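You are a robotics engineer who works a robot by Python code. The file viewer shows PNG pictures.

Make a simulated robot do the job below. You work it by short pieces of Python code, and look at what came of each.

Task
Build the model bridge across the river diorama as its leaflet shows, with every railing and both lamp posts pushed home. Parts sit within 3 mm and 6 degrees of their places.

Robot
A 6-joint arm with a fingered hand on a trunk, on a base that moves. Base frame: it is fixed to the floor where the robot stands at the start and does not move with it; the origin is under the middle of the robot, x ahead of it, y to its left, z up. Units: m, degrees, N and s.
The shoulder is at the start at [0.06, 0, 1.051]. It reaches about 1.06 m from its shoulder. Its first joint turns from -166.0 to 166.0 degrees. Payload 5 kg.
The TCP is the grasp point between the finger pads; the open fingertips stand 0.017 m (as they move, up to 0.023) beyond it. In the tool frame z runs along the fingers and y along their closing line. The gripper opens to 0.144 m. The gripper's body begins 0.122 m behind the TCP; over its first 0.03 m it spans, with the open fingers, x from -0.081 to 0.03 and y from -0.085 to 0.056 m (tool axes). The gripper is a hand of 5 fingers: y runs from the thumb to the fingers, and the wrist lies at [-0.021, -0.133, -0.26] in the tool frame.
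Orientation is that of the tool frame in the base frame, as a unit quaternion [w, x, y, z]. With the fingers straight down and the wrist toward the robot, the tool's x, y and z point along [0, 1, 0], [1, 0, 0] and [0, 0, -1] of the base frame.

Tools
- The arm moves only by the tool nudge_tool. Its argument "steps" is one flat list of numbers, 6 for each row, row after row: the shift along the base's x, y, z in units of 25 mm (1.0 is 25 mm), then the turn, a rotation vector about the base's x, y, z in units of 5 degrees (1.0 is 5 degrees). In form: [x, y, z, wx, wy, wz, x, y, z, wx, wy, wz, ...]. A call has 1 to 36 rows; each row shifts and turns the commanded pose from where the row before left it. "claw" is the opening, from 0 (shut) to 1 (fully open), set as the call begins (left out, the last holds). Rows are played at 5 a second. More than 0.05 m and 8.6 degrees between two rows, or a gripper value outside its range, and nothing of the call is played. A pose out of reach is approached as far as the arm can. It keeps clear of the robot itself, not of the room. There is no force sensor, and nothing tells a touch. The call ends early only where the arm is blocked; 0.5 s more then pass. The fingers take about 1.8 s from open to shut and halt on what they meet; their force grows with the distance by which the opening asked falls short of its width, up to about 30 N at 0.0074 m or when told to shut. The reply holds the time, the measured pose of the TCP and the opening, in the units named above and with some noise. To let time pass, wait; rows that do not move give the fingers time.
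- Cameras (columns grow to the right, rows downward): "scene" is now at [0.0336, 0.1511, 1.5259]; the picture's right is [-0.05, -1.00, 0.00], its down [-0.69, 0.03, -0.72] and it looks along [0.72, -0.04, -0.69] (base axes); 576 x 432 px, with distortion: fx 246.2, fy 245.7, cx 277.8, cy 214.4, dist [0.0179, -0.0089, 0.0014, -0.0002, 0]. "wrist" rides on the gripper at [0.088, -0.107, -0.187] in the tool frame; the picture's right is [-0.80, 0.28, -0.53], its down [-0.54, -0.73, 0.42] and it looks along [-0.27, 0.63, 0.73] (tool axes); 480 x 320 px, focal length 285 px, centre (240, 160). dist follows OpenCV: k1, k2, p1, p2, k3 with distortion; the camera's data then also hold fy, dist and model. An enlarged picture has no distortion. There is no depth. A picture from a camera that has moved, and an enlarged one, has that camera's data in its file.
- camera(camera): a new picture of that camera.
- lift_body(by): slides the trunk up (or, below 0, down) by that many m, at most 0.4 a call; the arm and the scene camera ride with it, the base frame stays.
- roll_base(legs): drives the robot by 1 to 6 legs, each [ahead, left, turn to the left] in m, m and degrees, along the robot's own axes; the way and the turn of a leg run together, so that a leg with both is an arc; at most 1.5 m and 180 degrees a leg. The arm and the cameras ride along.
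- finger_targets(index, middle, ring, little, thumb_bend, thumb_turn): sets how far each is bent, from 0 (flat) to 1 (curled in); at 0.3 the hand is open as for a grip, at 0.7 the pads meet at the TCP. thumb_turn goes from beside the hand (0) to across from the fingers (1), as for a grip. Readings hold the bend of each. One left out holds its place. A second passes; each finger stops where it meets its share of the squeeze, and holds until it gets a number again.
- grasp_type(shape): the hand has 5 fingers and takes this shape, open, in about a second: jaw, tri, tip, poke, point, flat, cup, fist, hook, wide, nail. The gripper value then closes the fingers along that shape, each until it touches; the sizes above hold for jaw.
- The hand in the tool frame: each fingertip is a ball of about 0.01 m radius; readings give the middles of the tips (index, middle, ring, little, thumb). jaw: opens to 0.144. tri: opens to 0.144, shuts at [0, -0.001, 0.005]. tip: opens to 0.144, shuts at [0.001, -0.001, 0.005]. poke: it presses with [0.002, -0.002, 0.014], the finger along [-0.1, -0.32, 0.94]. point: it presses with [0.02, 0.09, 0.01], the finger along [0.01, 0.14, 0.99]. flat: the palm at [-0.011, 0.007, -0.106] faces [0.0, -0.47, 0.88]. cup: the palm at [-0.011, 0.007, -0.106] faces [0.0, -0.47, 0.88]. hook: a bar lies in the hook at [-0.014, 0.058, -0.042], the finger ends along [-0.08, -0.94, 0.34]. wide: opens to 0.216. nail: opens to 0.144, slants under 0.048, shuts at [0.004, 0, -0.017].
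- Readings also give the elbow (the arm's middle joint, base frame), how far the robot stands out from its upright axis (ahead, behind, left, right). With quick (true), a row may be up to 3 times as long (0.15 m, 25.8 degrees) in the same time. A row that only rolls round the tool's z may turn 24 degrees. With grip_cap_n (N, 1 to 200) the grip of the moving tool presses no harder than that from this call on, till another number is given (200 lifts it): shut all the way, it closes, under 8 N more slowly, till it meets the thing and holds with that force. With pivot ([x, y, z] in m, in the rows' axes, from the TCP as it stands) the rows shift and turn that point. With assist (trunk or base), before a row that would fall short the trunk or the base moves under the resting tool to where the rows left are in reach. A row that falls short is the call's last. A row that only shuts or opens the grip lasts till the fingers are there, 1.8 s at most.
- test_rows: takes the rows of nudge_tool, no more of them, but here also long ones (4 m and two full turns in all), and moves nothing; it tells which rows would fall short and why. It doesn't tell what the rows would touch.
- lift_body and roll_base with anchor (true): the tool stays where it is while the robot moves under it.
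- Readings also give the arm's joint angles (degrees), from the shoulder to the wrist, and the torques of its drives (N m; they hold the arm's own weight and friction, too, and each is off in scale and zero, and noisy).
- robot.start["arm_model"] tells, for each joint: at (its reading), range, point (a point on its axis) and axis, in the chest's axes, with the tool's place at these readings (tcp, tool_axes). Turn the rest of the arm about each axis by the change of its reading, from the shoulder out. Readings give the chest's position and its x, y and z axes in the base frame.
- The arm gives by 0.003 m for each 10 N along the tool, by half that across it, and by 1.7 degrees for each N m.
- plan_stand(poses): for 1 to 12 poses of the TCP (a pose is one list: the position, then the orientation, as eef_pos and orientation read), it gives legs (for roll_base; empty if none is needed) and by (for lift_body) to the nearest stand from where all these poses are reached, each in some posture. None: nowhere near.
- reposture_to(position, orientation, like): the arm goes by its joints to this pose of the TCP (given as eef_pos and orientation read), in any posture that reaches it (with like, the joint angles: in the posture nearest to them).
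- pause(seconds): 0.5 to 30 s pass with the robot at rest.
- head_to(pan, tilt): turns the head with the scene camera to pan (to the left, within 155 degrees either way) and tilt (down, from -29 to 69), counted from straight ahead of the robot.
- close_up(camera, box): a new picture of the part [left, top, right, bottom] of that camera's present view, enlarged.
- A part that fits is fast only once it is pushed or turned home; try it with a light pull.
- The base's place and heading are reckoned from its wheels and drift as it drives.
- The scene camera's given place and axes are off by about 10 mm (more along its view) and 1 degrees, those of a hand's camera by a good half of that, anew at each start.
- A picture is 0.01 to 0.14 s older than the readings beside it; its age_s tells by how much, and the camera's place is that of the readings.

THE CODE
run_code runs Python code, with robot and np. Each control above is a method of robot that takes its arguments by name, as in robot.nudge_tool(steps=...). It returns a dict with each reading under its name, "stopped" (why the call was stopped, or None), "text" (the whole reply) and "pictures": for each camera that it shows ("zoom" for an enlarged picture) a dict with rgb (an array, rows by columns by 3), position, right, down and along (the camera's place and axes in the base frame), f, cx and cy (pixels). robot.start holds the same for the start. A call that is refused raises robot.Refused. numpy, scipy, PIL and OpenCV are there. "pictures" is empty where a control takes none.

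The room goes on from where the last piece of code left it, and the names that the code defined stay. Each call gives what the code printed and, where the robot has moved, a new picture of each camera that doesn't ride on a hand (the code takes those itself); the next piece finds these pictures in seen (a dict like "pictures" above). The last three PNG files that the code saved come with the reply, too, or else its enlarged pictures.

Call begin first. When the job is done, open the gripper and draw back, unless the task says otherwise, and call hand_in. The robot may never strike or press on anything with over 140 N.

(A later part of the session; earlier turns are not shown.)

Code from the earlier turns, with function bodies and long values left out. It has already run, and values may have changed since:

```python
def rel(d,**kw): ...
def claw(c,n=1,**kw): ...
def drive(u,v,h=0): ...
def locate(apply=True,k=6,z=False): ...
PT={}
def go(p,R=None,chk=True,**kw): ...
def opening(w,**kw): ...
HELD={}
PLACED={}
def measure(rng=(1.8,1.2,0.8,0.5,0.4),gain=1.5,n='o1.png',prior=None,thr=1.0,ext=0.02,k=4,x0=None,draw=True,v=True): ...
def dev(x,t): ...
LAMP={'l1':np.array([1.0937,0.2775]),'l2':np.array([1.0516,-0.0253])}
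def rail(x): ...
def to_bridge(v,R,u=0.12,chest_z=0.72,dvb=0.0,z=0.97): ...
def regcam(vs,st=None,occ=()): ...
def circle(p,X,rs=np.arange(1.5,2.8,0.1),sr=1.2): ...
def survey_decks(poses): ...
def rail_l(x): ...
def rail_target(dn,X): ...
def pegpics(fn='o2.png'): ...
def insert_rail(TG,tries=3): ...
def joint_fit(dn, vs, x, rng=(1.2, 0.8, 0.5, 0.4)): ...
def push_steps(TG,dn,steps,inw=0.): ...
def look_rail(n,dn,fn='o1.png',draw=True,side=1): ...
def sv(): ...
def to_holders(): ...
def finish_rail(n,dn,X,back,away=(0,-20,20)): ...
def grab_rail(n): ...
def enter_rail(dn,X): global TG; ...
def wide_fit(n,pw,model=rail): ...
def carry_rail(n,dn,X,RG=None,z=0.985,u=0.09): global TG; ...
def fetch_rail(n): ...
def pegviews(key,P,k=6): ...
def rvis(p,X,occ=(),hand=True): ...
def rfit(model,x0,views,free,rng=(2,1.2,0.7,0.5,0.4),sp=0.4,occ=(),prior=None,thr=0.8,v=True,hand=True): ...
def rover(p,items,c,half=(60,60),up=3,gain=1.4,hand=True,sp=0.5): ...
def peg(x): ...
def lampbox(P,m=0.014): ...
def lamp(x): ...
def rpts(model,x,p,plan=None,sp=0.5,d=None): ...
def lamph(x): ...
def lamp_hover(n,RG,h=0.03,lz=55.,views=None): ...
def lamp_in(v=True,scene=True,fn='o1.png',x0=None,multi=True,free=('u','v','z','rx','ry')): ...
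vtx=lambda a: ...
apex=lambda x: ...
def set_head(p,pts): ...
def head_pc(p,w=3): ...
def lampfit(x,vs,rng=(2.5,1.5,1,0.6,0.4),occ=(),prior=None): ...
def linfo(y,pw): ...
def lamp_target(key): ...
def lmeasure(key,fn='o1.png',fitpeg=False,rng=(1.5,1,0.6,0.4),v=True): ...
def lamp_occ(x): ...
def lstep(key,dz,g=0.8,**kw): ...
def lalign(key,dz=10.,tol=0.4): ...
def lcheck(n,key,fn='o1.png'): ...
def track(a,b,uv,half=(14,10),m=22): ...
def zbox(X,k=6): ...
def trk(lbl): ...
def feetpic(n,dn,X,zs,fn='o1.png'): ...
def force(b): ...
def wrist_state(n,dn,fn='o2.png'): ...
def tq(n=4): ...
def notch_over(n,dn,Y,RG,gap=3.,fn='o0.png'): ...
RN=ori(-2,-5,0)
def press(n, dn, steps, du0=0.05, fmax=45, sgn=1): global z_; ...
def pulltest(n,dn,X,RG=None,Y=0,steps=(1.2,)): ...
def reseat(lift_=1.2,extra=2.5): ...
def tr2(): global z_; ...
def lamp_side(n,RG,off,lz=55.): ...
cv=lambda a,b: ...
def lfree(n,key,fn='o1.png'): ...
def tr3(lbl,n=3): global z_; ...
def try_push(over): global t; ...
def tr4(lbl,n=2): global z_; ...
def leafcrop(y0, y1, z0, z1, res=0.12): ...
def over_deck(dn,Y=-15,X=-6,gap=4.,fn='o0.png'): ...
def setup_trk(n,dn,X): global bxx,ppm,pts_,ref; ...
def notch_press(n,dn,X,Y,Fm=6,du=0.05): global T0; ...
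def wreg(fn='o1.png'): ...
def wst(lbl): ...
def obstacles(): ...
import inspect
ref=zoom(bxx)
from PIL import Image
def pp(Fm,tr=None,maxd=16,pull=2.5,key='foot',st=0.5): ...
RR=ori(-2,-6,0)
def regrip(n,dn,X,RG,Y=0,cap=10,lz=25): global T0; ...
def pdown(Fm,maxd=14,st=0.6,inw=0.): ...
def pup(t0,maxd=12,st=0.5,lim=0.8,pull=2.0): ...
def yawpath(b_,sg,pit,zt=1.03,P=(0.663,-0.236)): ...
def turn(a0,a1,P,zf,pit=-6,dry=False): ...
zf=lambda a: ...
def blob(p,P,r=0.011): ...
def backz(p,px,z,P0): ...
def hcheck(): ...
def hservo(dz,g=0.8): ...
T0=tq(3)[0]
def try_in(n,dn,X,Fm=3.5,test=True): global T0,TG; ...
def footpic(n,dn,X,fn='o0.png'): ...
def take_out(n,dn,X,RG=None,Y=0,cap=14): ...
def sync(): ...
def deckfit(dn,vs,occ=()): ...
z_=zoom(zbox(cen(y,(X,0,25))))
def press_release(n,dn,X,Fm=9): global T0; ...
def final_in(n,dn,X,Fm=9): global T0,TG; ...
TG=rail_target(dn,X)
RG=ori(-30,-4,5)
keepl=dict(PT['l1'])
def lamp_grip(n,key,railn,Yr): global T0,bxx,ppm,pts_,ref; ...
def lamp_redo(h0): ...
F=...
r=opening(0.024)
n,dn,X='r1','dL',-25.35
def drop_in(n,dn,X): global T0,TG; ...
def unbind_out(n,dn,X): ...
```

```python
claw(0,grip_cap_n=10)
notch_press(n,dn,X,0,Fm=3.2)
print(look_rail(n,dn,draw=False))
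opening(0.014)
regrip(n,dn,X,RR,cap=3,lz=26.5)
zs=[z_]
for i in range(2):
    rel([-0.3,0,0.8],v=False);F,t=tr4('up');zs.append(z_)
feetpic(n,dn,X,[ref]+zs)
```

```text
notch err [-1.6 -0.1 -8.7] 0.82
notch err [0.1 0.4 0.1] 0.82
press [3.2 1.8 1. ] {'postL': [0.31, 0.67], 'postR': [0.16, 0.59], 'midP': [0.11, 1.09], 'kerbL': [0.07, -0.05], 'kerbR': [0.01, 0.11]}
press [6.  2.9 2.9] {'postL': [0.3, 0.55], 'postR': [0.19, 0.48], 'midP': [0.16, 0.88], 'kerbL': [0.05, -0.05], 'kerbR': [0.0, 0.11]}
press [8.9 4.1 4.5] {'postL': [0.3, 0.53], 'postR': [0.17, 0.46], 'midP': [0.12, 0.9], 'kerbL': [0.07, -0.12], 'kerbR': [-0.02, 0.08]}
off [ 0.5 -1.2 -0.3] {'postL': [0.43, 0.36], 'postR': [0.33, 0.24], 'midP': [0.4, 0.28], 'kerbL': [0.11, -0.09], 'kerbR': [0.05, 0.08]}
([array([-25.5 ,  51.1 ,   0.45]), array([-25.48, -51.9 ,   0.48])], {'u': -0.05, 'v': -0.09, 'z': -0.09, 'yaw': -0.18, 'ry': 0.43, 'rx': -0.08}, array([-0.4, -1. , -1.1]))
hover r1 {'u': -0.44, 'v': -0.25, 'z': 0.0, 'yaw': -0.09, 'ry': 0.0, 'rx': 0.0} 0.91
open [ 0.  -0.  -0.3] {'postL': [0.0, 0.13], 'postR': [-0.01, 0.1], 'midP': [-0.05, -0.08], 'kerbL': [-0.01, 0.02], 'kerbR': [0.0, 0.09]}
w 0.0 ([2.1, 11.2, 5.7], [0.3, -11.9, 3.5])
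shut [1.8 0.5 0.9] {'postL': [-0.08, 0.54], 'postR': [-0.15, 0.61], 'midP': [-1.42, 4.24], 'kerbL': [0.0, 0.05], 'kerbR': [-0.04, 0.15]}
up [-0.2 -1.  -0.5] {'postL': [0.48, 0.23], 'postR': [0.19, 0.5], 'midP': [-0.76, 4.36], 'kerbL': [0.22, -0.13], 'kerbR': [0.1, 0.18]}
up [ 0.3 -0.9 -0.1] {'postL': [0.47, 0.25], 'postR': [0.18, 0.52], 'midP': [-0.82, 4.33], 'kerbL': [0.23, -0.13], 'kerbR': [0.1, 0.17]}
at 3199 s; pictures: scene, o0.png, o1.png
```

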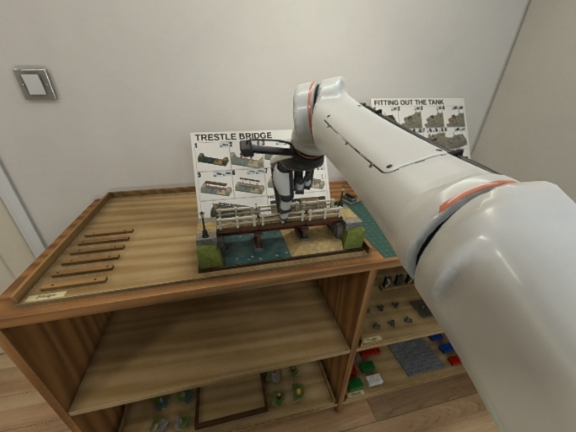

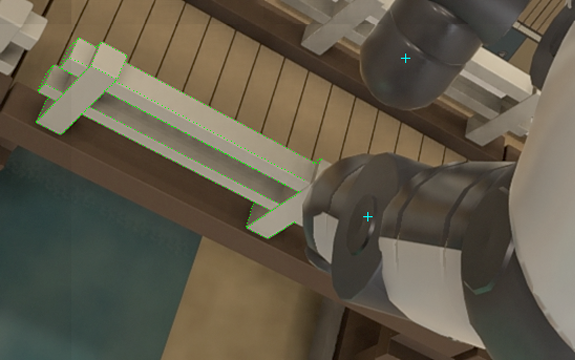

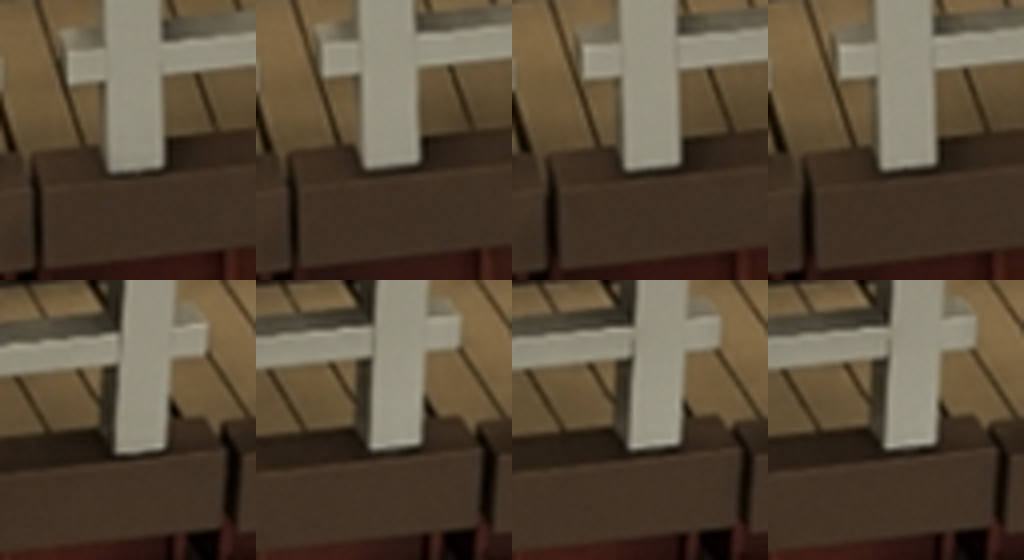

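```python
zs=[]
for i in range(3):
    rel([0,0,0.7],v=False);F,t=tr4('up');zs.append(z_)
    if F[1]<-2.5: break
feetpic(n,dn,X,[ref]+zs)
```

```text
up [ 0.4  0.9 -0.9] {'postL': [0.6, 1.04], 'postR': [0.37, 0.63], 'midP': [-0.59, 4.72], 'kerbL': [0.3, -0.07], 'kerbR': [0.2, 0.27]}
up [ 0.7 -0.3 -0.2] {'postL': [0.47, 1.57], 'postR': [0.51, 2.53], 'midP': [-0.82, 5.87], 'kerbL': [0.28, -0.15], 'kerbR': [0.14, 0.19]}
up [ 0.8  0.7 -0.7] {'postL': [0.6, 2.95], 'postR': [0.56, 2.15], 'midP': [-0.05, 6.44], 'kerbL': [0.29, -0.14], 'kerbR': [0.15, 0.19]}
at 3203 s; pictures: scene, o1.png
```

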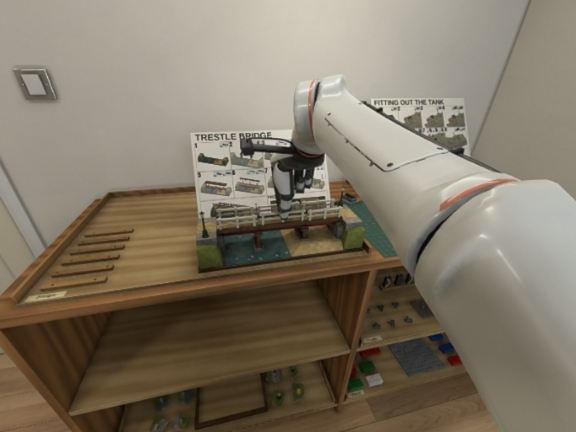

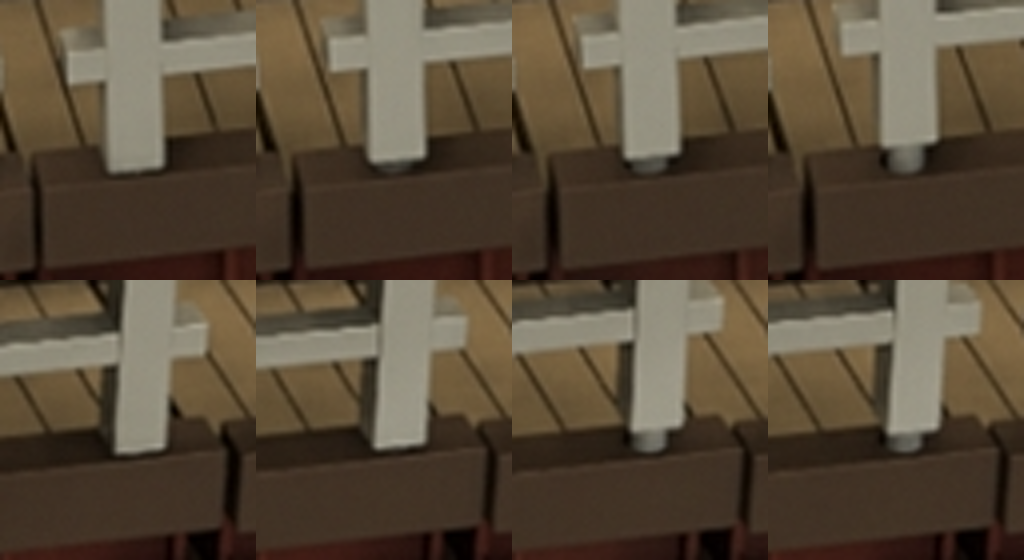

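```python
rel([0,0,-2.0],v=False,step=0.001);pdown(1.2);opening(0.02);rel([0,0,8],step=0.003,v=False);rel([0,0,14],step=0.006,v=False)
print(look_rail(n,dn,draw=False));deckfit(dn,look_rail.vs)
rel([0,0,25],step=0.008,v=False);opening(0.022)
go([0.69,-0.125,1.02],RR,v=False);drive(0.12,-0.27);go([0.72,-0.29,1.02],RG,astep=3);print(locate()['v'])
del LAMP['l2'];PT['l2']=dict(PT['l2'],u=728.3,v=-312.1);keep2=dict(PT['l2']);q=lamp_hover('l2',RG,h=0.03)
```

```text
dn -0.6 [-0.2 -0.7 -0.3] {'postL': [0.6, 0.56], 'postR': [0.39, 0.56], 'midP': [-0.63, 4.25], 'kerbL': [0.32, -0.17], 'kerbR': [0.17, 0.19]}
dn -1.2 [1.4 0.4 0.1] {'postL': [0.76, 0.02], 'postR': [0.48, 0.46], 'midP': [-0.32, 3.52], 'kerbL': [0.35, -0.17], 'kerbR': [0.26, 0.43]}
dn -1.8 [ 1.6  0.6 -0. ] {'postL': [0.76, 0.01], 'postR': [0.48, 0.46], 'midP': [-0.32, 3.51], 'kerbL': [0.35, -0.17], 'kerbR': [0.26, 0.42]}
dn -2.4 [4.7 2.2 2.8] {'postL': [0.5, -0.27], 'postR': [0.26, 0.32], 'midP': [-0.85, 2.4], 'kerbL': [0.24, -0.18], 'kerbR': [0.07, 0.17]}
([array([-25.48,  51.02,   0.33]), array([-25.21, -51.98,   0.37])], {'u': -0.06, 'v': -0.37, 'z': 0.01, 'yaw': 0.2, 'ry': 0.14, 'rx': -0.06}, array([-0.7, -0.3, -0.2]))
dL {'u': 689.02, 'v': -122.89, 'yaw': 0.75} 0.81
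base [ 0.118  -0.2666 -0.1013] None tcp [ 0.7178 -0.2678  1.0189]
at [ 0.7208 -0.2905  1.0203] err [-0.8  0.5 -0.3] [-0.   0.3 -0. ] w 0.023 q [-2.2, -2.7, 0.0, 70.5, -43.4, 88.3, 6.7]
{'u': '688.18±0.14', 'v': '-122.58±0.05', 'yaw': '-0.01±0.05'} n 583 inl 0.78
-122.57704435322736
hover {'u': -0.29, 'v': -0.42, 'z': 0.0, 'yaw': -0.96, 'ry': 0.0, 'rx': 0.0} 0.98 ([0.6, 20.6, 5.7], [0.2, -23.0, 3.9])
at 3224 s; pictures: scene, o0.png
```

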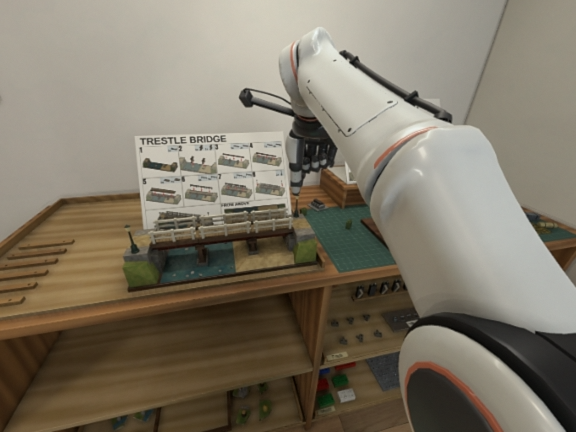

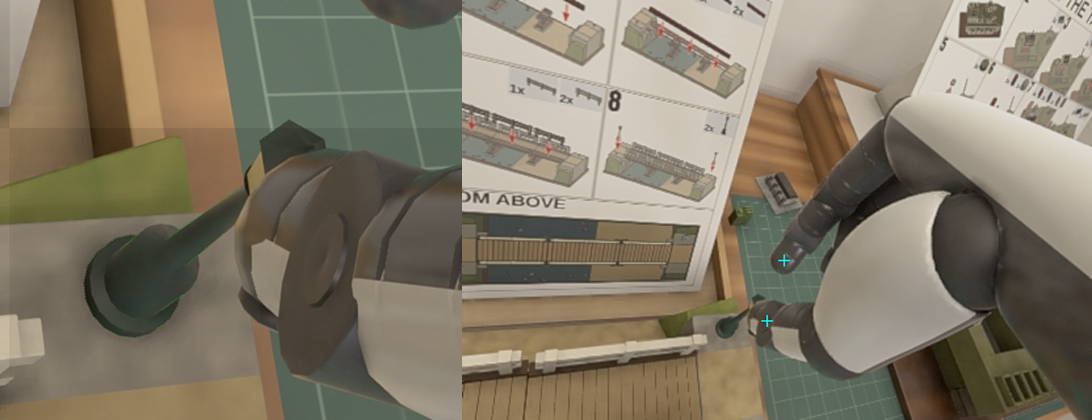

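```python
src=inspect.getsource(lamp_grip).replace('grip_cap_n=10','grip_cap_n=6');exec(src)
F,t=lamp_grip('l2','R','r5',-41)
def fz(F): return (F[0]+F[1])/2
def zero_f(tg=0.5):
    F,t=tr3('z')
    for i in range(10):
        if abs(fz(F)-tg)<1.0: break
        rel([0,0,0.5 if fz(F)>tg else -0.5],v=False);F,t=tr3('z')
    return t
def holds():
    t0=zero_f();k=0
    for i in range(6):
        rel([0,0,0.5],v=False);k+=1;F,t=tr3('pull')
        if fz(F)<-1.8 or t['foot'][1]>t0['foot'][1]+0.7: break
    res=fz(F)<-1.8;rel([0,0,-0.5*k],v=False);print('HOLDS' if res else 'LOOSE');return res
if t['foot'][1]<0.8 and holds():
    for d in([0,1.2,0],[0,-2.4,0],[0,1.2,0]):
        rel(d,v=False,step=0.0006);print('lat',(tq(3)[0]-T0).round(2))
    holds()
```

```text
lantern in tool [ 0.6 -0.9  4.7] 0.84
lantern in tool [ 1.1 -0.4  4.6] 0.89
open [-0.6 -0.8 -0.2] {'foot': [-0.01, 0.02], 'rail': [-0.0, -0.01]}
0.0005
shut [-2.2 -1.4 -1.3] {'foot': [0.01, 0.04], 'rail': [0.03, -0.01]}
z [-2.1 -2.2 -1.4] {'foot': [0.01, 0.05], 'rail': [0.04, -0.01]}
z [-1.4 -2.4 -1.5] {'foot': [0.01, 0.05], 'rail': [0.04, -0.01]}
z [0.3 0.3 2.1] {'foot': [0.06, 0.03], 'rail': [0.09, -0.02]}
pull [-2.4 -1.2  2.2] {'foot': [-0.09, -0.0], 'rail': [-0.06, -0.03]}
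pull [-5.9 -4.3 -1. ] {'foot': [-0.09, 0.03], 'rail': [-0.08, -0.01]}
HOLDS
lat [-1.6  -1.8  -0.12 -1.2   0.54  0.15  0.15]
lat [ 0.12 -1.09  0.06 -1.   -0.17 -0.02  0.04]
lat [-0.1  -1.55 -0.37 -0.61  0.09  0.2   0.05]
z [-2.5 -1.6  1.2] {'foot': [-0.05, -0.02], 'rail': [-0.06, -0.07]}
z [-2.4 -1.9  0.8] {'foot': [-0.05, -0.03], 'rail': [-0.06, -0.08]}
z [1.2 0.3 4.3] {'foot': [-0.15, -0.12], 'rail': [-0.13, -0.11]}
pull [-1.9 -0.3  3. ] {'foot': [-0.17, -0.13], 'rail': [-0.16, -0.1]}
pull [-1.4 -0.7  3.2] {'foot': [-0.17, -0.13], 'rail': [-0.17, -0.11]}
pull [-1.4 -0.   3.4] {'foot': [-0.04, -0.1], 'rail': [-0.05, -0.14]}
pull [-4.4 -4.2 -2.2] {'foot': [-0.1, -0.07], 'rail': [-0.11, -0.11]}
HOLDS
at 3265 s; pictures: scene, 9549_zoom.png, 9554_zoom.png, 9559_zoom.png
```

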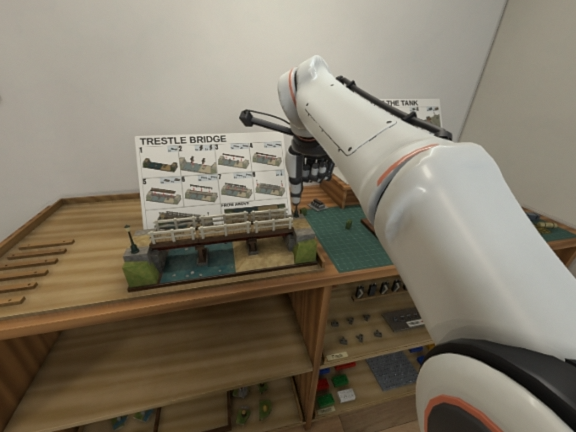

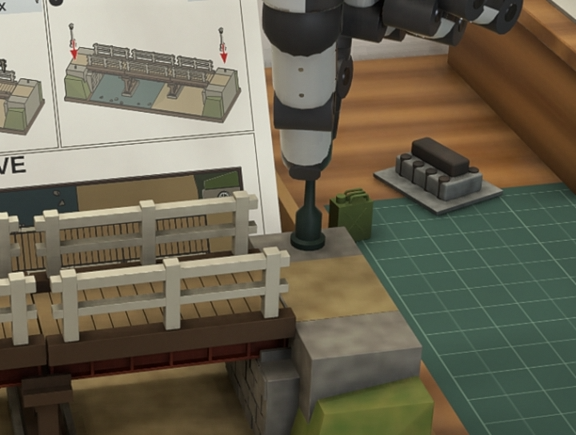

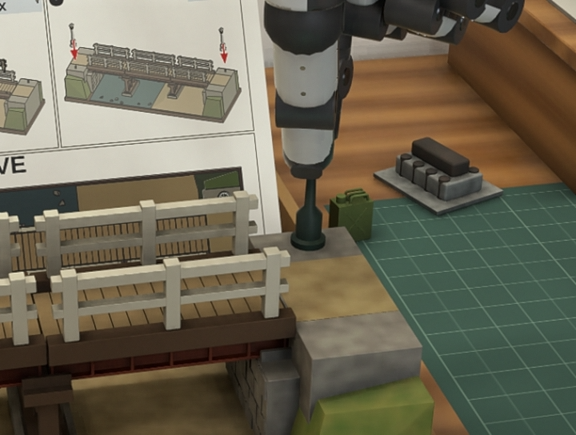

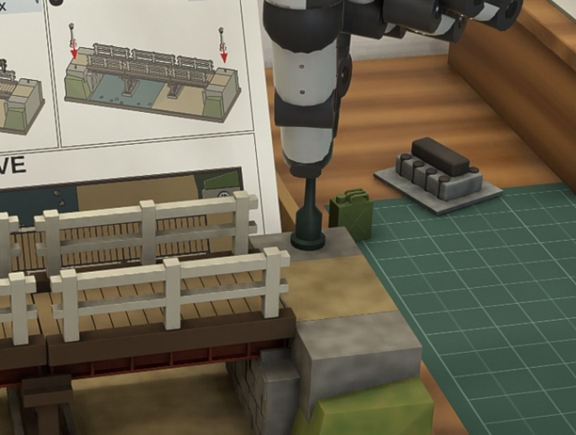

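```python
k=0
for i in range(9):
    rel([0,0,-1.0],v=False);k+=1;F,t=tr3('dn',2)
    if fz(F)>10: break
rel([0,0,k*0.6],v=False,step=0.001);holds()
```

```text
dn [3.1 3.8 7.7] {'foot': [-0.1, -0.18], 'rail': [-0.12, -0.17]}
dn [5.1 5.  8.4] {'foot': [-0.18, -0.22], 'rail': [-0.19, -0.19]}
dn [4.8 3.6 6.6] {'foot': [-0.22, -0.24], 'rail': [-0.23, -0.18]}
dn [4.9 4.5 5.8] {'foot': [-0.2, -0.23], 'rail': [-0.22, -0.18]}
dn [3.3 1.4 6.3] {'foot': [-0.25, -0.08], 'rail': [-0.27, -0.25]}
dn [2.4 2.5 6. ] {'foot': [-0.17, -0.23], 'rail': [-0.19, -0.19]}
dn [4.5 3.5 5.3] {'foot': [-0.24, -0.1], 'rail': [-0.27, -0.27]}
dn [6.2 4.8 7.6] {'foot': [-0.25, -0.12], 'rail': [-0.32, -0.28]}
dn [7.8 5.7 9.3] {'foot': [-0.27, -0.15], 'rail': [-0.34, -0.31]}
z [-8.1 -7.  -4.8] {'foot': [-0.05, -0.11], 'rail': [-0.1, -0.19]}
z [-6.8 -5.9 -3.8] {'foot': [-0.15, -0.16], 'rail': [-0.21, -0.19]}
z [-3.7 -3.  -0.9] {'foot': [-0.22, -0.24], 'rail': [-0.27, -0.27]}
z [-3.6 -2.9 -0.5] {'foot': [-0.22, -0.23], 'rail': [-0.31, -0.27]}
z [-3.6 -2.3 -0.2] {'foot': [-0.11, -0.19], 'rail': [-0.17, -0.22]}
z [-2.4 -2.3  1.2] {'foot': [-0.17, -0.23], 'rail': [-0.28, -0.31]}
z [-2.4 -1.8  1.1] {'foot': [-0.15, -0.24], 'rail': [-0.25, -0.32]}
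z [0.4 0.5 4.4] {'foot': [-0.17, -0.3], 'rail': [-0.32, -0.34]}
pull [0.8 0.4 2.8] {'foot': [-0.06, -0.28], 'rail': [-0.22, -0.29]}
pull [1.8 1.1 3.6] {'foot': [-0.03, -0.29], 'rail': [-0.19, -0.3]}
pull [-1.1 -0.2  2.4] {'foot': [-0.0, -0.23], 'rail': [-0.11, -0.3]}
pull [-1.2 -1.5 -1.1] {'foot': [-0.06, -0.28], 'rail': [-0.2, -0.3]}
pull [-4.7 -3.8 -2.7] {'foot': [-0.0, -0.21], 'rail': [-0.11, -0.3]}
HOLDS
at 3305 s; pictures: scene, 9652_zoom.png, 9657_zoom.png, 9662_zoom.png
```

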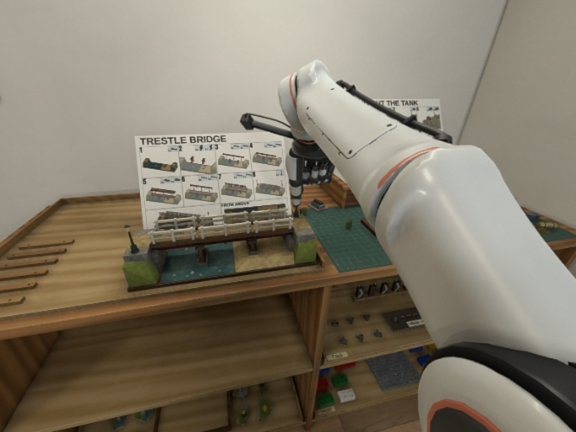

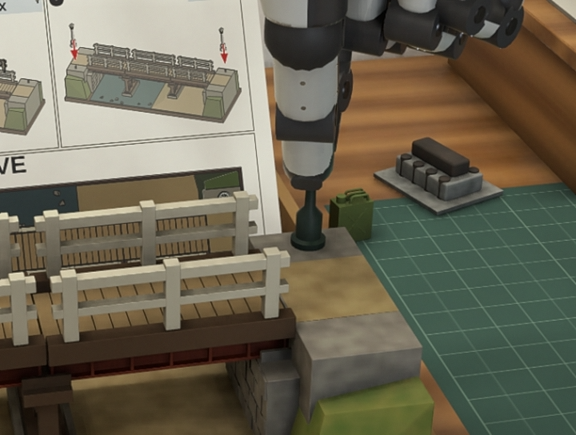

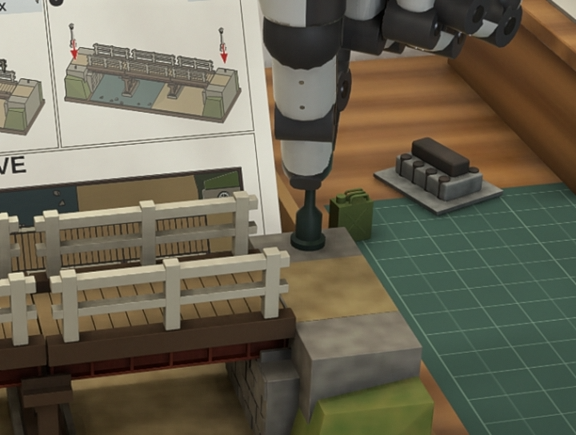

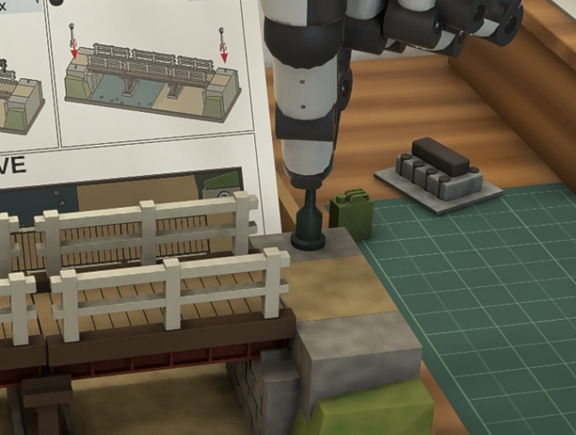

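```python
tr3('z');r=opening(0.024);tr3('open');rel([0,0,16],v=False,step=0.003);rel([0,0,25],v=False,step=0.005)
PT['l2']=keep2;LAMP['l2']=np.array([0.7283,-0.3121])
rel([0,0,20],step=0.008,v=False);opening(0.014);go([0.71,-0.27,1.02],RR,v=False,astep=3);to_bridge(-0.122,RR,z=0.99,u=0.09)
n,dn,X='r1','dL',-25.35
PT[n]=dict(PT[n],**dict(rail_target(dn,X),z=894.8));PLACED[n]=(rail,PT[n])
regrip(n,dn,X,RR,cap=14)
rel([-0.8,0,1.5],v=False,step=0.001);tr4('up');rel([0,0,2.5],v=False,step=0.001)
print(unbind_out(n,dn,X))
```

```text
z [ 0.  -0.3  2. ] {'foot': [0.02, -0.26], 'rail': [-0.09, -0.36]}
open [ 0.  -0.9 -0. ] {'foot': [-0.03, -0.31], 'rail': [-0.2, -0.34]}
base [ 0.0898 -0.1226 -0.1152] None tcp [ 0.6896 -0.1224  1.0004]
{'u': '688.77±0.16', 'v': '-122.33±0.05', 'yaw': '-0.07±0.05'} n 613 inl 0.87
hover r1 {'u': -1.14, 'v': 0.75, 'z': 0.0, 'yaw': -0.09, 'ry': 0.0, 'rx': 0.0} 0.92
open [ 0.7 -0.4  0.1] {'postL': [0.01, 0.13], 'postR': [0.0, 0.14], 'midP': [-0.52, -0.07], 'kerbL': [0.0, -0.04], 'kerbR': [0.0, 0.03]}
w 0.0026 ([3.1, 11.2, 4.0], [0.8, -10.4, 4.3])
shut [ 0.4 -0.3 -1.1] {'postL': [-0.25, 3.2], 'postR': [-0.07, 1.69], 'midP': [-1.4, 6.35], 'kerbL': [-0.06, 1.75], 'kerbR': [-0.01, 0.86]}
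up [ 0.4 -0.4 -0.2] {'postL': [-0.66, 3.49], 'postR': [-0.36, 1.81], 'midP': [-1.71, 6.45], 'kerbL': [-0.12, 0.29], 'kerbR': [-0.07, 0.08]}
ease [ 0.2 -0.1  0.4] {'postL': [-0.3, 7.0], 'postR': [0.14, 4.83], 'midP': [-1.43, 10.19], 'kerbL': [-0.09, 0.25], 'kerbR': [-0.05, 0.07]}
up [-0.3 -0.6  0. ] {'postL': [-0.91, 8.97], 'postR': [-0.05, 7.88], 'midP': [-0.44, 14.94], 'kerbL': [-0.11, 0.23], 'kerbR': [-0.06, 0.04]}
{'u': '664.97±0.14', 'v': '-122.79±0.06', 'z': '915.68±0.10', 'yaw': '0.31±0.13', 'ry': '0.13±0.25', 'rx': '-0.00±0.10'} n 8881 inl 0.77
  cam corr [[0.7, 0.2, -0.4], [1.0, 0.2, -0.4]] q 0.75 inhand [ 0.4 -1.8 28.2] tool vis-cmd [ 1.   0.8 -1.1]
dL {'u': 689.31, 'v': -122.82, 'yaw': 0.12} 0.83
{'u': 1.01, 'v': 0.09, 'z': 21.38, 'yaw': 0.19, 'ry': 0.13, 'rx': -0.0} [ 0.4 -1.8 28.2]
True
at 3340 s; pictures: scene, o0.png, o1.png
```

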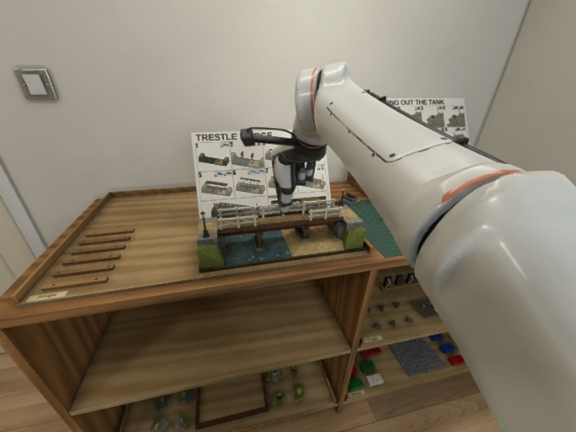

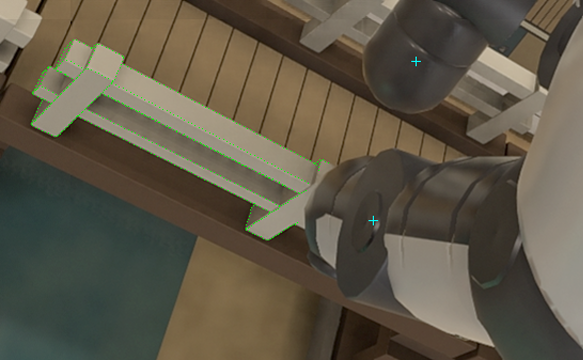

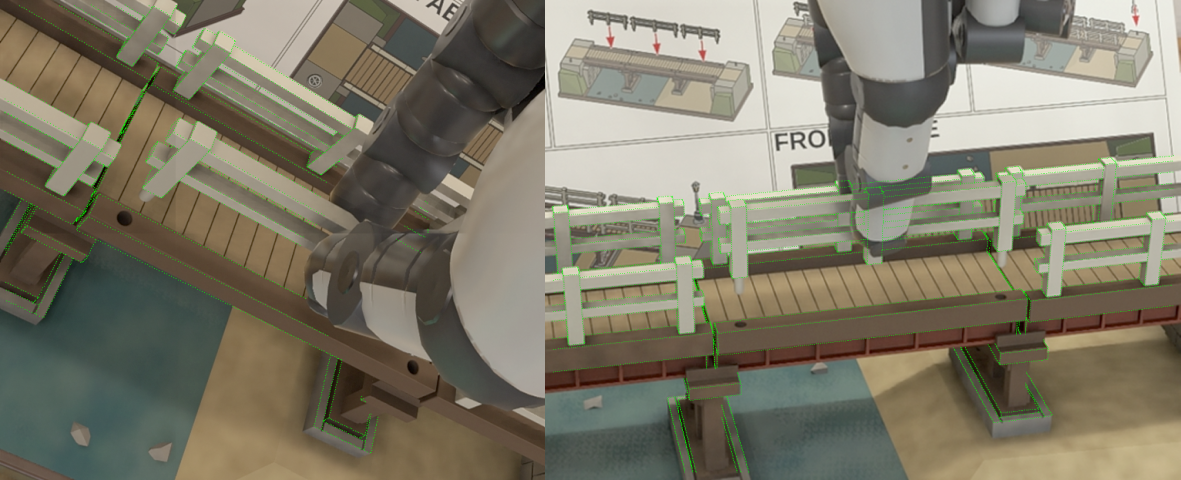

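```python
x=measure(v=False,rng=(1.8,1.2,0.8,0.5,0.4));TG=rail_target(dn,X);ok=enter_rail(dn,X);e,dd=joint_fit(dn,measure.vs,measure.x);print(ok,e,dd)
if ok:
    setup_trk(n,dn,X);T0=tq(4)[0];h=np.mean([e[0][2],e[1][2]])
    rel([0,0,-(h+2.5)],v=False,step=0.01);tr4('pushed')
    rel([0,0,2.0],v=False,step=0.002);tr4('rel')
    zs=[z_]
    for i in range(3):
        rel([0,0,1.0],v=False);F,t=tr4('up');zs.append(z_)
        if F[1]<-2.5: break
    feetpic(n,dn,X,zs)
```

```text
17 {'u': -0.03, 'v': -0.69, 'z': 16.3, 'yaw': -0.23, 'ry': 0.15, 'rx': 0.08} ([2.2, 11.0, 4.9], [1.5, -9.3, 3.7]) 0.81
11.5 {'u': 0.04, 'v': 0.19, 'z': 11.64, 'yaw': -0.21, 'ry': 0.14, 'rx': 0.09} ([2.2, 11.0, 4.9], [1.5, -9.3, 3.7]) 0.81
{'u': '689.36±0.05', 'v': '-122.82±0.05', 'yaw': '0.06±0.07'} n 7383 inl 0.82
5.3 {'u': -0.12, 'v': -0.11, 'z': 5.89, 'yaw': 0.04, 'ry': 0.09, 'rx': -0.13} ([2.2, 11.0, 4.9], [1.5, -9.3, 3.7]) 0.79
True [array([-25.44,  51.23,   5.64]), array([-24.98, -51.77,   5.49])] {'u': -0.32, 'v': 0.03, 'z': 0.35, 'yaw': -0.22, 'ry': 0.07, 'rx': -0.22}
pushed [8.3 5.  3.8] {'postL': [-0.27, -5.03], 'postR': [-0.48, -3.35], 'midP': [-0.61, -6.01], 'kerbL': [-0.02, -0.05], 'kerbR': [-0.09, 0.07]}
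rel [3.8 1.3 1.7] {'postL': [0.08, -4.64], 'postR': [-0.03, -3.17], 'midP': [-0.17, -5.56], 'kerbL': [0.06, 0.05], 'kerbR': [0.03, 0.07]}
up [3.4 0.8 2.6] {'postL': [-0.28, -5.07], 'postR': [-0.39, -3.62], 'midP': [-0.49, -5.87], 'kerbL': [-0.05, 0.02], 'kerbR': [-0.03, 0.06]}
up [-0.3 -1.1 -0.2] {'postL': [-0.28, -3.69], 'postR': [-0.36, -3.24], 'midP': [-0.3, -4.78], 'kerbL': [-0.13, 0.13], 'kerbR': [-0.11, 0.05]}
up [-0.2 -0.8 -0.5] {'postL': [-0.62, -1.88], 'postR': [-0.57, -1.6], 'midP': [-0.88, -3.12], 'kerbL': [-0.14, 0.14], 'kerbR': [-0.14, 0.04]}
at 3352 s; pictures: scene, o1.png
```

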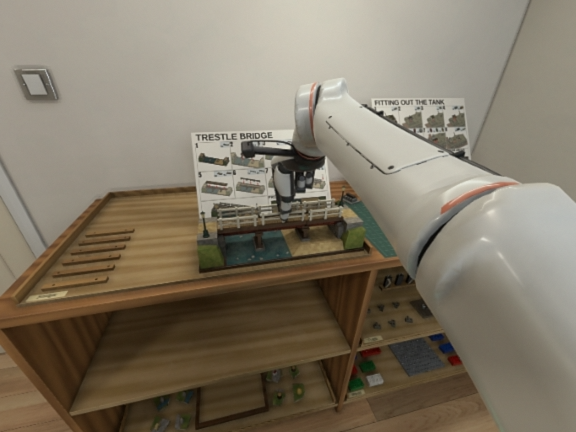

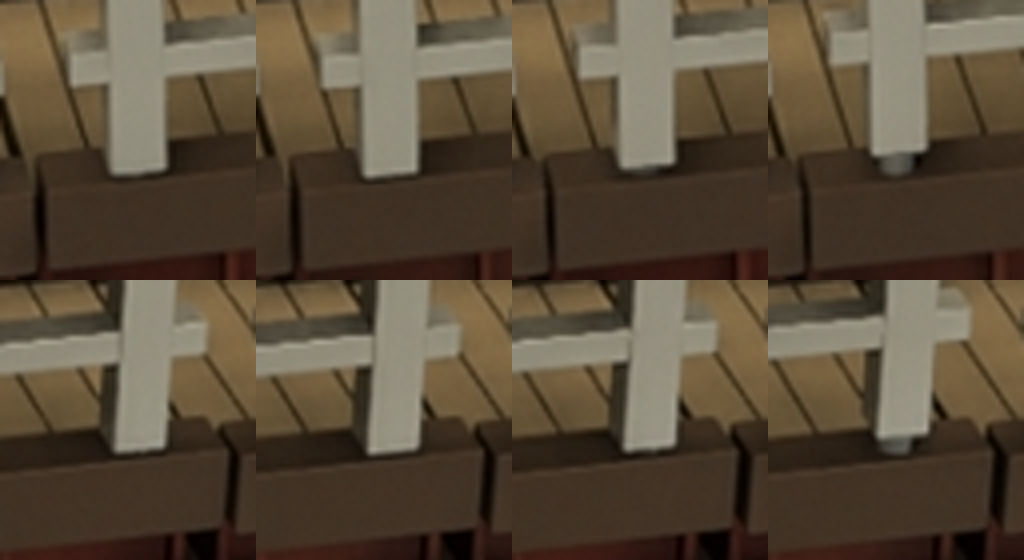

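```python
rel([0,0,4],v=False,step=0.0015);F,t=tr4('up');rel([0,0,3],v=False,step=0.0015);F,t=tr4('up')
if max(t['kerbL'][1],t['kerbR'][1])<1.3:
    rel([0,0,11],v=False,step=0.003)
    x=measure(v=False,rng=(2.5,1.8,1.2,0.8,0.5,0.4));deckfit(dn,measure.vs,rail(measure.x));print(dev(x,rail_target(dn,X)),(HELD['p']*1000).round(1))
    print(final_in(n,dn,X))
```

```text
up [ 0.6 -0.7 -0. ] {'postL': [0.06, 0.36], 'postR': [0.14, -0.64], 'midP': [0.22, -0.14], 'kerbL': [-0.1, 0.15], 'kerbR': [-0.09, 0.08]}
up [ 0.2 -0.7  0. ] {'postL': [0.13, 3.5], 'postR': [0.36, 3.02], 'midP': [0.23, 3.25], 'kerbL': [-0.12, 0.12], 'kerbR': [-0.08, 0.04]}
dL {'u': 689.34, 'v': -122.5, 'yaw': 0.12} 0.82
{'u': -0.8, 'v': -0.83, 'z': 19.74, 'yaw': 0.12, 'ry': 0.1, 'rx': 0.17} [ 0.4 -1.4 28.6]
{'u': -0.74, 'v': -0.73, 'z': 19.69, 'yaw': 0.12, 'ry': 0.13, 'rx': 0.15} [ 0.4 -1.4 28.7]
17 {'u': 0.61, 'v': -0.28, 'z': 17.75, 'yaw': 0.17, 'ry': -0.13, 'rx': -0.02} ([2.2, 11.0, 4.9], [1.5, -9.3, 3.7]) 0.8
11.5 {'u': 0.4, 'v': 0.03, 'z': 11.49, 'yaw': -0.36, 'ry': -0.28, 'rx': 0.01} ([2.2, 11.0, 4.9], [1.5, -9.3, 3.7]) 0.82
{'u': '689.35±0.05', 'v': '-122.50±0.05', 'yaw': '0.13±0.07'} n 7336 inl 0.82
10.3 {'u': -0.53, 'v': 0.79, 'z': 9.78, 'yaw': 0.03, 'ry': 0.02, 'rx': -0.01} ([2.2, 11.0, 4.9], [1.5, -9.3, 3.7]) 0.8
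10.3 {'u': -0.44, 'v': 0.34, 'z': 10.57, 'yaw': 0.05, 'ry': 0.13, 'rx': 0.08} ([2.2, 11.0, 4.9], [1.5, -9.3, 3.7]) 0.81
5.3 {'u': 0.25, 'v': -0.31, 'z': 5.22, 'yaw': -0.27, 'ry': 0.23, 'rx': -0.07} ([2.2, 11.0, 4.9], [1.5, -9.3, 3.7]) 0.79
True
[array([-24.78,  51.1 ,   5.  ]), array([-24.89, -51.9 ,   4.73])] {'u': -0.29, 'v': -0.05, 'z': 0.41, 'yaw': -0.2, 'ry': 0.01, 'rx': -0.22}
dn [1.2 1.4 1.4] {'postL': [0.22, -0.74], 'postR': [0.13, -0.79], 'midP': [0.07, -1.07], 'kerbL': [0.04, 0.05], 'kerbR': [0.04, 0.07]}
dn [4.8 2.9 3.2] {'postL': [0.05, -0.79], 'postR': [0.04, -0.73], 'midP': [0.08, -1.38], 'kerbL': [-0.02, 0.04], 'kerbR': [-0.05, 0.08]}
dn [7.  4.9 4.9] {'postL': [0.09, -0.85], 'postR': [0.02, -0.84], 'midP': [0.2, -1.76], 'kerbL': [-0.02, 0.03], 'kerbR': [-0.07, 0.08]}
dn [9.6 5.8 5. ] {'postL': [0.04, -0.74], 'postR': [-0.04, -0.66], 'midP': [-0.25, -1.51], 'kerbL': [-0.03, 0.04], 'kerbR': [-0.12, 0.11]}
dn [13.2  7.5  5.6] {'postL': [0.15, -0.74], 'postR': [0.03, -0.7], 'midP': [0.17, -1.76], 'kerbL': [0.0, 0.05], 'kerbR': [-0.12, 0.11]}
rel [10.5  7.   5.7] {'postL': [0.13, -0.84], 'postR': [0.04, -0.83], 'midP': [0.04, -1.98], 'kerbL': [-0.0, 0.06], 'kerbR': [-0.09, 0.09]}
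rel [8.4 6.2 5.3] {'postL': [0.04, -0.84], 'postR': [-0.04, -0.81], 'midP': [0.04, -1.87], 'kerbL': [-0.04, 0.04], 'kerbR': [-0.11, 0.11]}
rel [5.8 4.7 4.9] {'postL': [-0.22, -0.99], 'postR': [-0.27, -0.95], 'midP': [-0.46, -1.96], 'kerbL': [-0.14, 0.06], 'kerbR': [-0.21, 0.15]}
rel [5.2 3.6 4.6] {'postL': [-0.28, -0.94], 'postR': [-0.32, -0.89], 'midP': [-0.4, -1.86], 'kerbL': [-0.13, 0.1], 'kerbR': [-0.18, 0.15]}
rel [3.3 2.2 2.9] {'postL': [-0.47, -0.86], 'postR': [-0.53, -0.81], 'midP': [-0.53, -1.5], 'kerbL': [-0.1, 0.14], 'kerbR': [-0.14, 0.15]}
open [1.4 0.1 1.4] {'postL': [-0.33, -1.02], 'postR': [-0.35, -0.96], 'midP': [3.07, -10.1], 'kerbL': [-0.06, 0.11], 'kerbR': [-0.02, 0.02]}
w 0.0206 ([0.7, 20.3, 5.9], [0.4, -22.3, 4.5])
up4 [0.3 1.9 1.9] {'postL': [-0.32, -1.02], 'postR': [-0.35, -0.96], 'midP': [3.74, -5.79], 'kerbL': [-0.06, 0.11], 'kerbR': [-0.02, 0.01]}
([array([-25.29,  51.43,   0.4 ]), array([-25.26, -51.57,   0.45])], {'u': -0.26, 'v': 0.05, 'z': -0.04, 'yaw': -0.23, 'ry': 0.45, 'rx': -0.06}, array([ 0.1,  0.7, -1.4]))
dL {'u': 689.41, 'v': -122.48, 'yaw': -0.03} 0.81
True
at 3385 s; pictures: scene, o1.png
```

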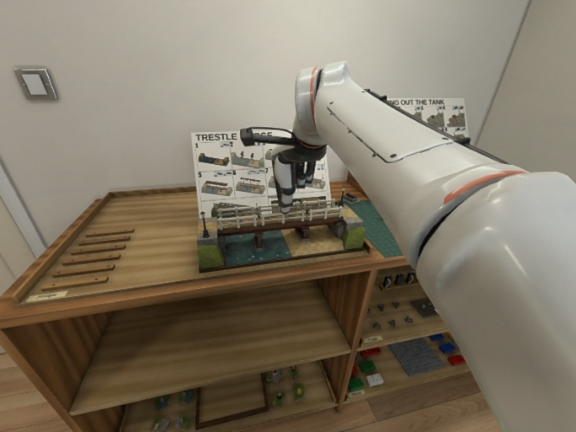

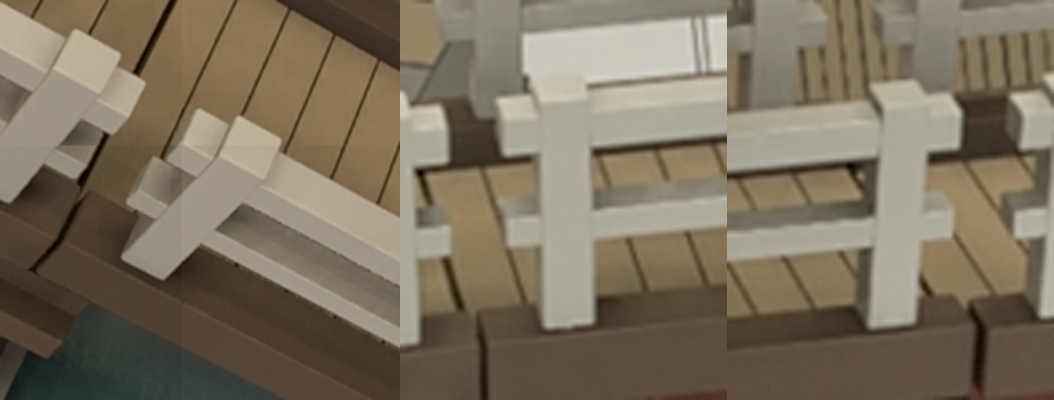

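```python
exec(src.replace('grip_cap_n=6','grip_cap_n=9'))
rel([0,0,25],step=0.008,v=False);opening(0.022)
go([0.68,-0.122,1.02],RR,v=False);drive(0.09,0.06);go([0.66,0.06,1.02],RG,astep=3,v=False);print(locate()['v'])
del LAMP['l1'];PT['l1']=dict(keepl);q=lamp_hover('l1',RG,h=0.03)
def lamp_off(F,t):
    for i in range(10):
        if t['foot'][1]>0.9 or fz(F)<-13: break
        rel([0,0,0.7],v=False);F,t=tr3('pull',2)
    return F,t
if q>0.7:
    F,t=lamp_grip('l1','L','r3',41);F,t=lamp_off(F,t)
    Image.fromarray(np.hstack([ref['rgb'],z_['rgb']])).save('o1.png')
```

```text
base [0.0899 0.0616 0.0278] None tcp [0.6796 0.0639 1.018 ]
{'u': '690.07±0.23', 'v': '-121.96±0.07', 'yaw': '-0.07±0.09'} n 571 inl 0.64
-121.95623960036784
hover {'u': -0.53, 'v': 0.21, 'z': 0.0, 'yaw': -2.98, 'ry': 0.0, 'rx': 0.0} 0.87 ([1.0, 20.1, 5.9], [-0.8, -22.0, 3.5])
lantern in tool [ 1.6 -1.6  4.2] 0.87
lantern in tool [0.8 0.2 5. ] 0.89
lantern in tool [ 1.1 -0.1  4.7] 0.82
open [-0.1  0.6 -0.2] {'foot': [-0.02, 0.05], 'rail': [0.01, -0.02]}
0.0033
shut [-4.5 -3.3 -6.9] {'foot': [0.08, 0.11], 'rail': [0.11, 0.02]}
pull [-4.2 -4.8 -6.9] {'foot': [0.08, 0.1], 'rail': [0.12, 0.02]}
pull [1.1 1.  0.5] {'foot': [-0.12, 2.64], 'rail': [0.06, 0.03]}
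at 3408 s; pictures: scene, o0.png, o1.png
```

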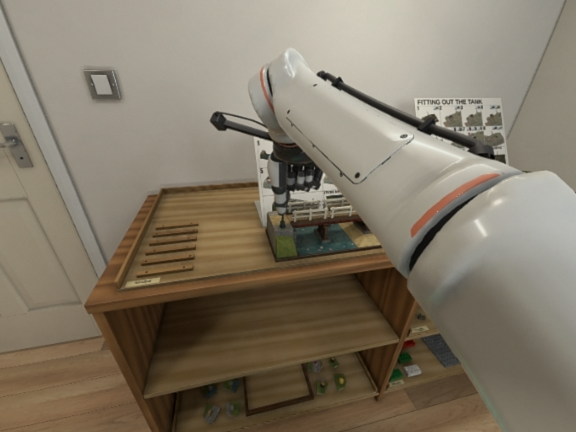

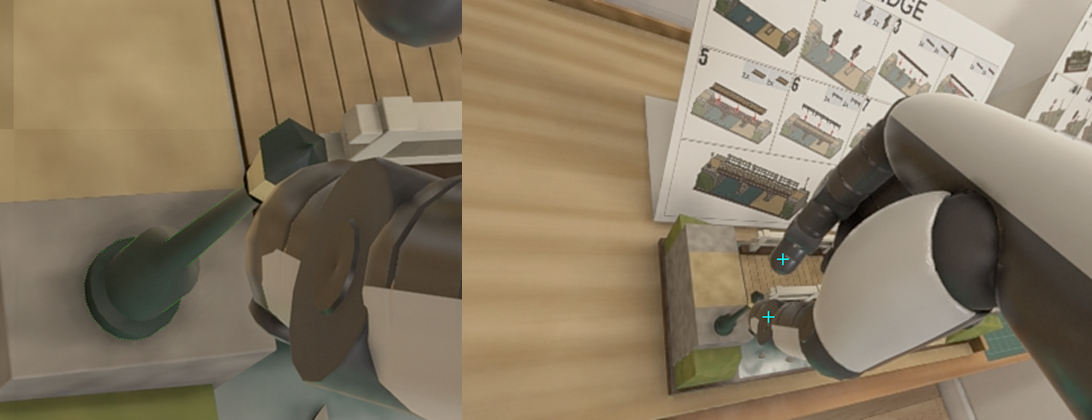

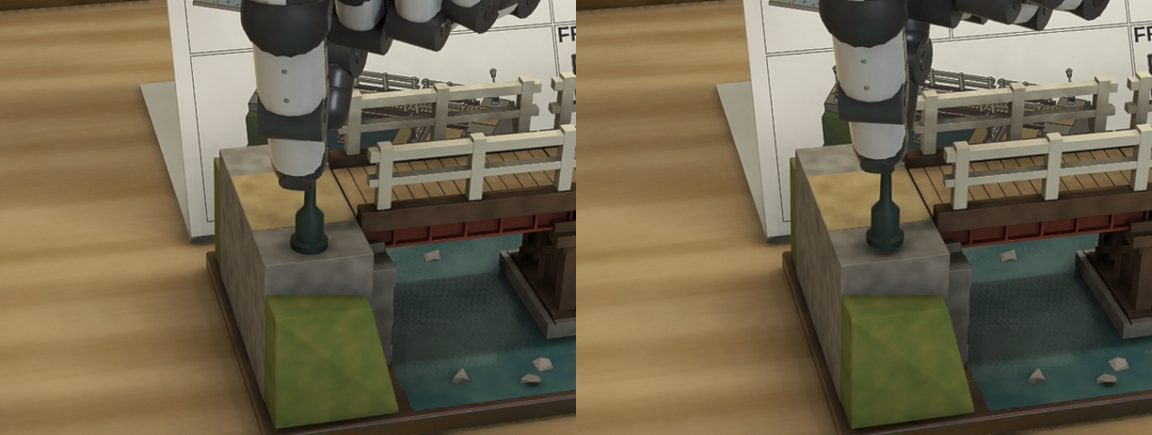

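```python
(F,t),i=lamp_redo(t['foot'][1])
def lamp_home(t):
    rel([0,0,-(t['foot'][1]-1.0)],v=False,step=0.001)
    for i in range(10):
        rel([0,0,-0.7],v=False);F,t=tr3('dn',2)
        if fz(F)>3.5: break
    ok=holds();F,t=tr3('rest')
    return ok
if i==4 and 2<t['foot'][1]<5: ok=lamp_home(t)
```

```text
0 [0.8 1.3 0.2]
1 [0.3 1.2 0.2]
2 [0.7 0.7 0. ]
3 [-0.1  1.5  0.2]
4 [ 0.8  0.6 -0. ]
back [1.1 0.8 0.2] {'foot': [-0.19, 4.33], 'rail': [0.03, 0.16]}
dn [1.6 1.7 0.7] {'foot': [-0.38, -0.01], 'rail': [0.04, 0.12]}
dn [1.2 1.7 0.9] {'foot': [-0.34, -0.05], 'rail': [0.04, 0.12]}
dn [3.7 3.3 6.1] {'foot': [0.02, 0.05], 'rail': [0.08, -0.08]}
z [3.4 4.6 5.6] {'foot': [0.02, 0.05], 'rail': [0.09, -0.08]}
z [3.2 3.9 5.5] {'foot': [0.03, 0.06], 'rail': [0.1, -0.09]}
z [2.7 2.7 3. ] {'foot': [-0.04, 0.04], 'rail': [0.04, -0.09]}
z [2.8 3.5 2.9] {'foot': [-0.04, 0.04], 'rail': [0.03, -0.1]}
z [-0.7  0.9  2. ] {'foot': [-0.08, 0.04], 'rail': [0.02, -0.08]}
pull [-1.8 -0.  -1.1] {'foot': [0.01, 0.06], 'rail': [0.1, -0.08]}
pull [-2.5  0.1  0.8] {'foot': [-0.06, 0.04], 'rail': [0.04, -0.08]}
pull [-4.7 -3.4 -4.1] {'foot': [0.04, 0.06], 'rail': [0.13, -0.06]}
HOLDS
rest [0.  0.4 2.3] {'foot': [-0.06, 0.02], 'rail': [0.03, -0.1]}
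at 3442 s; pictures: scene, o1.png
```

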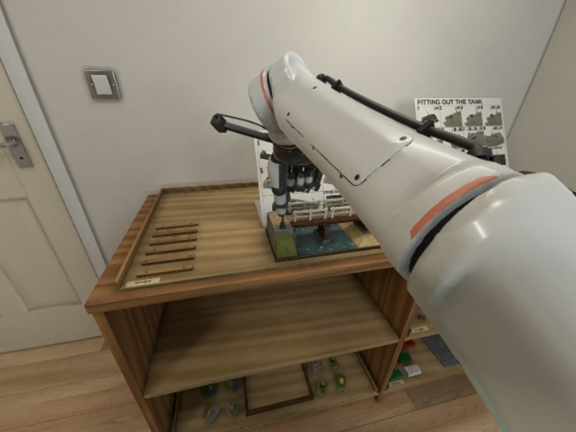

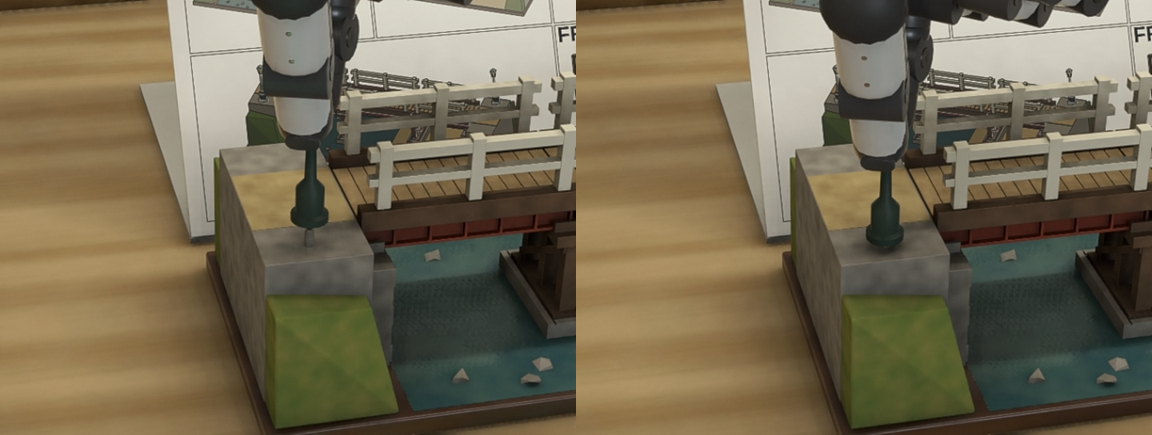

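```python
r=opening(0.024);tr3('open');print(r['grip_width'])
rel([0,0,12],v=False,step=0.003);tr3('up');rel([0,0,22],v=False,step=0.005)
PT['l1']=dict(keepl);y=lcheck('l1','L',fn='o2.png');PT['l1']=dict(keepl,yaw=y['yaw']);LAMP['l1']=np.array([0.6482,0.0674])
rel([0,0,25],step=0.008,v=False);opening(0.022)
go([0.68,0.06,1.03],RR,v=False,astep=3);drive(0.12,-0.27);go([0.72,-0.29,1.02],RG,astep=3,v=False);print(locate()['v'])
del LAMP['l2'];PT['l2']=dict(keep2);q=lamp_hover('l2',RG,h=0.03)
if q>0.7:
    F,t=lamp_grip('l2','R','r5',-41);F,t=lamp_off(F,t)
    Image.fromarray(np.hstack([ref['rgb'],z_['rgb']])).save('o1.png')
```

```text
open [ 1.6  0.5 -0.3] {'foot': [-0.02, 0.02], 'rail': [0.06, -0.1]}
0.0246
up [-0.3  1.2 -0.2] {'foot': [-0.02, 0.02], 'rail': [0.05, -0.1]}
{'u': 0.11, 'v': -0.02, 'z': 0.43, 'yaw': -1.46, 'ry': -0.04, 'rx': 0.07} 0.93
base [ 0.1228 -0.2722 -0.157 ] None tcp [ 0.7122 -0.2756  1.0303]
{'u': '689.84±0.14', 'v': '-125.32±0.06', 'yaw': '-0.03±0.05'} n 534 inl 0.8
-125.32417701364858
hover {'u': 0.02, 'v': -0.2, 'z': 0.0, 'yaw': -0.71, 'ry': 0.0, 'rx': 0.0} 0.98 ([1.2, 21.2, 5.0], [0.0, -22.1, 3.7])
lantern in tool [1.2 0.5 5.1] 0.95
lantern in tool [ 0.4 -0.5  4.1] 0.93
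open [-0.2 -0.5 -0. ] {'foot': [0.0, 0.02], 'rail': [0.0, -0.01]}
0.0014
shut [-1.6 -2.3 -2.9] {'foot': [0.02, 0.06], 'rail': [0.04, -0.01]}
pull [-0.8 -2.8 -2.5] {'foot': [-0.02, 0.04], 'rail': [-0.0, 0.01]}
pull [-4.5 -4.  -6. ] {'foot': [0.07, 0.11], 'rail': [0.09, 0.01]}
pull [-5.6 -5.2 -4.5] {'foot': [-0.02, 0.08], 'rail': [-0.0, 0.03]}
pull [-0.5 -1.4  0.5] {'foot': [-0.1, 3.39], 'rail': [-0.01, 0.19]}
at 3477 s; pictures: scene, o2.png, o0.png, o1.png
```

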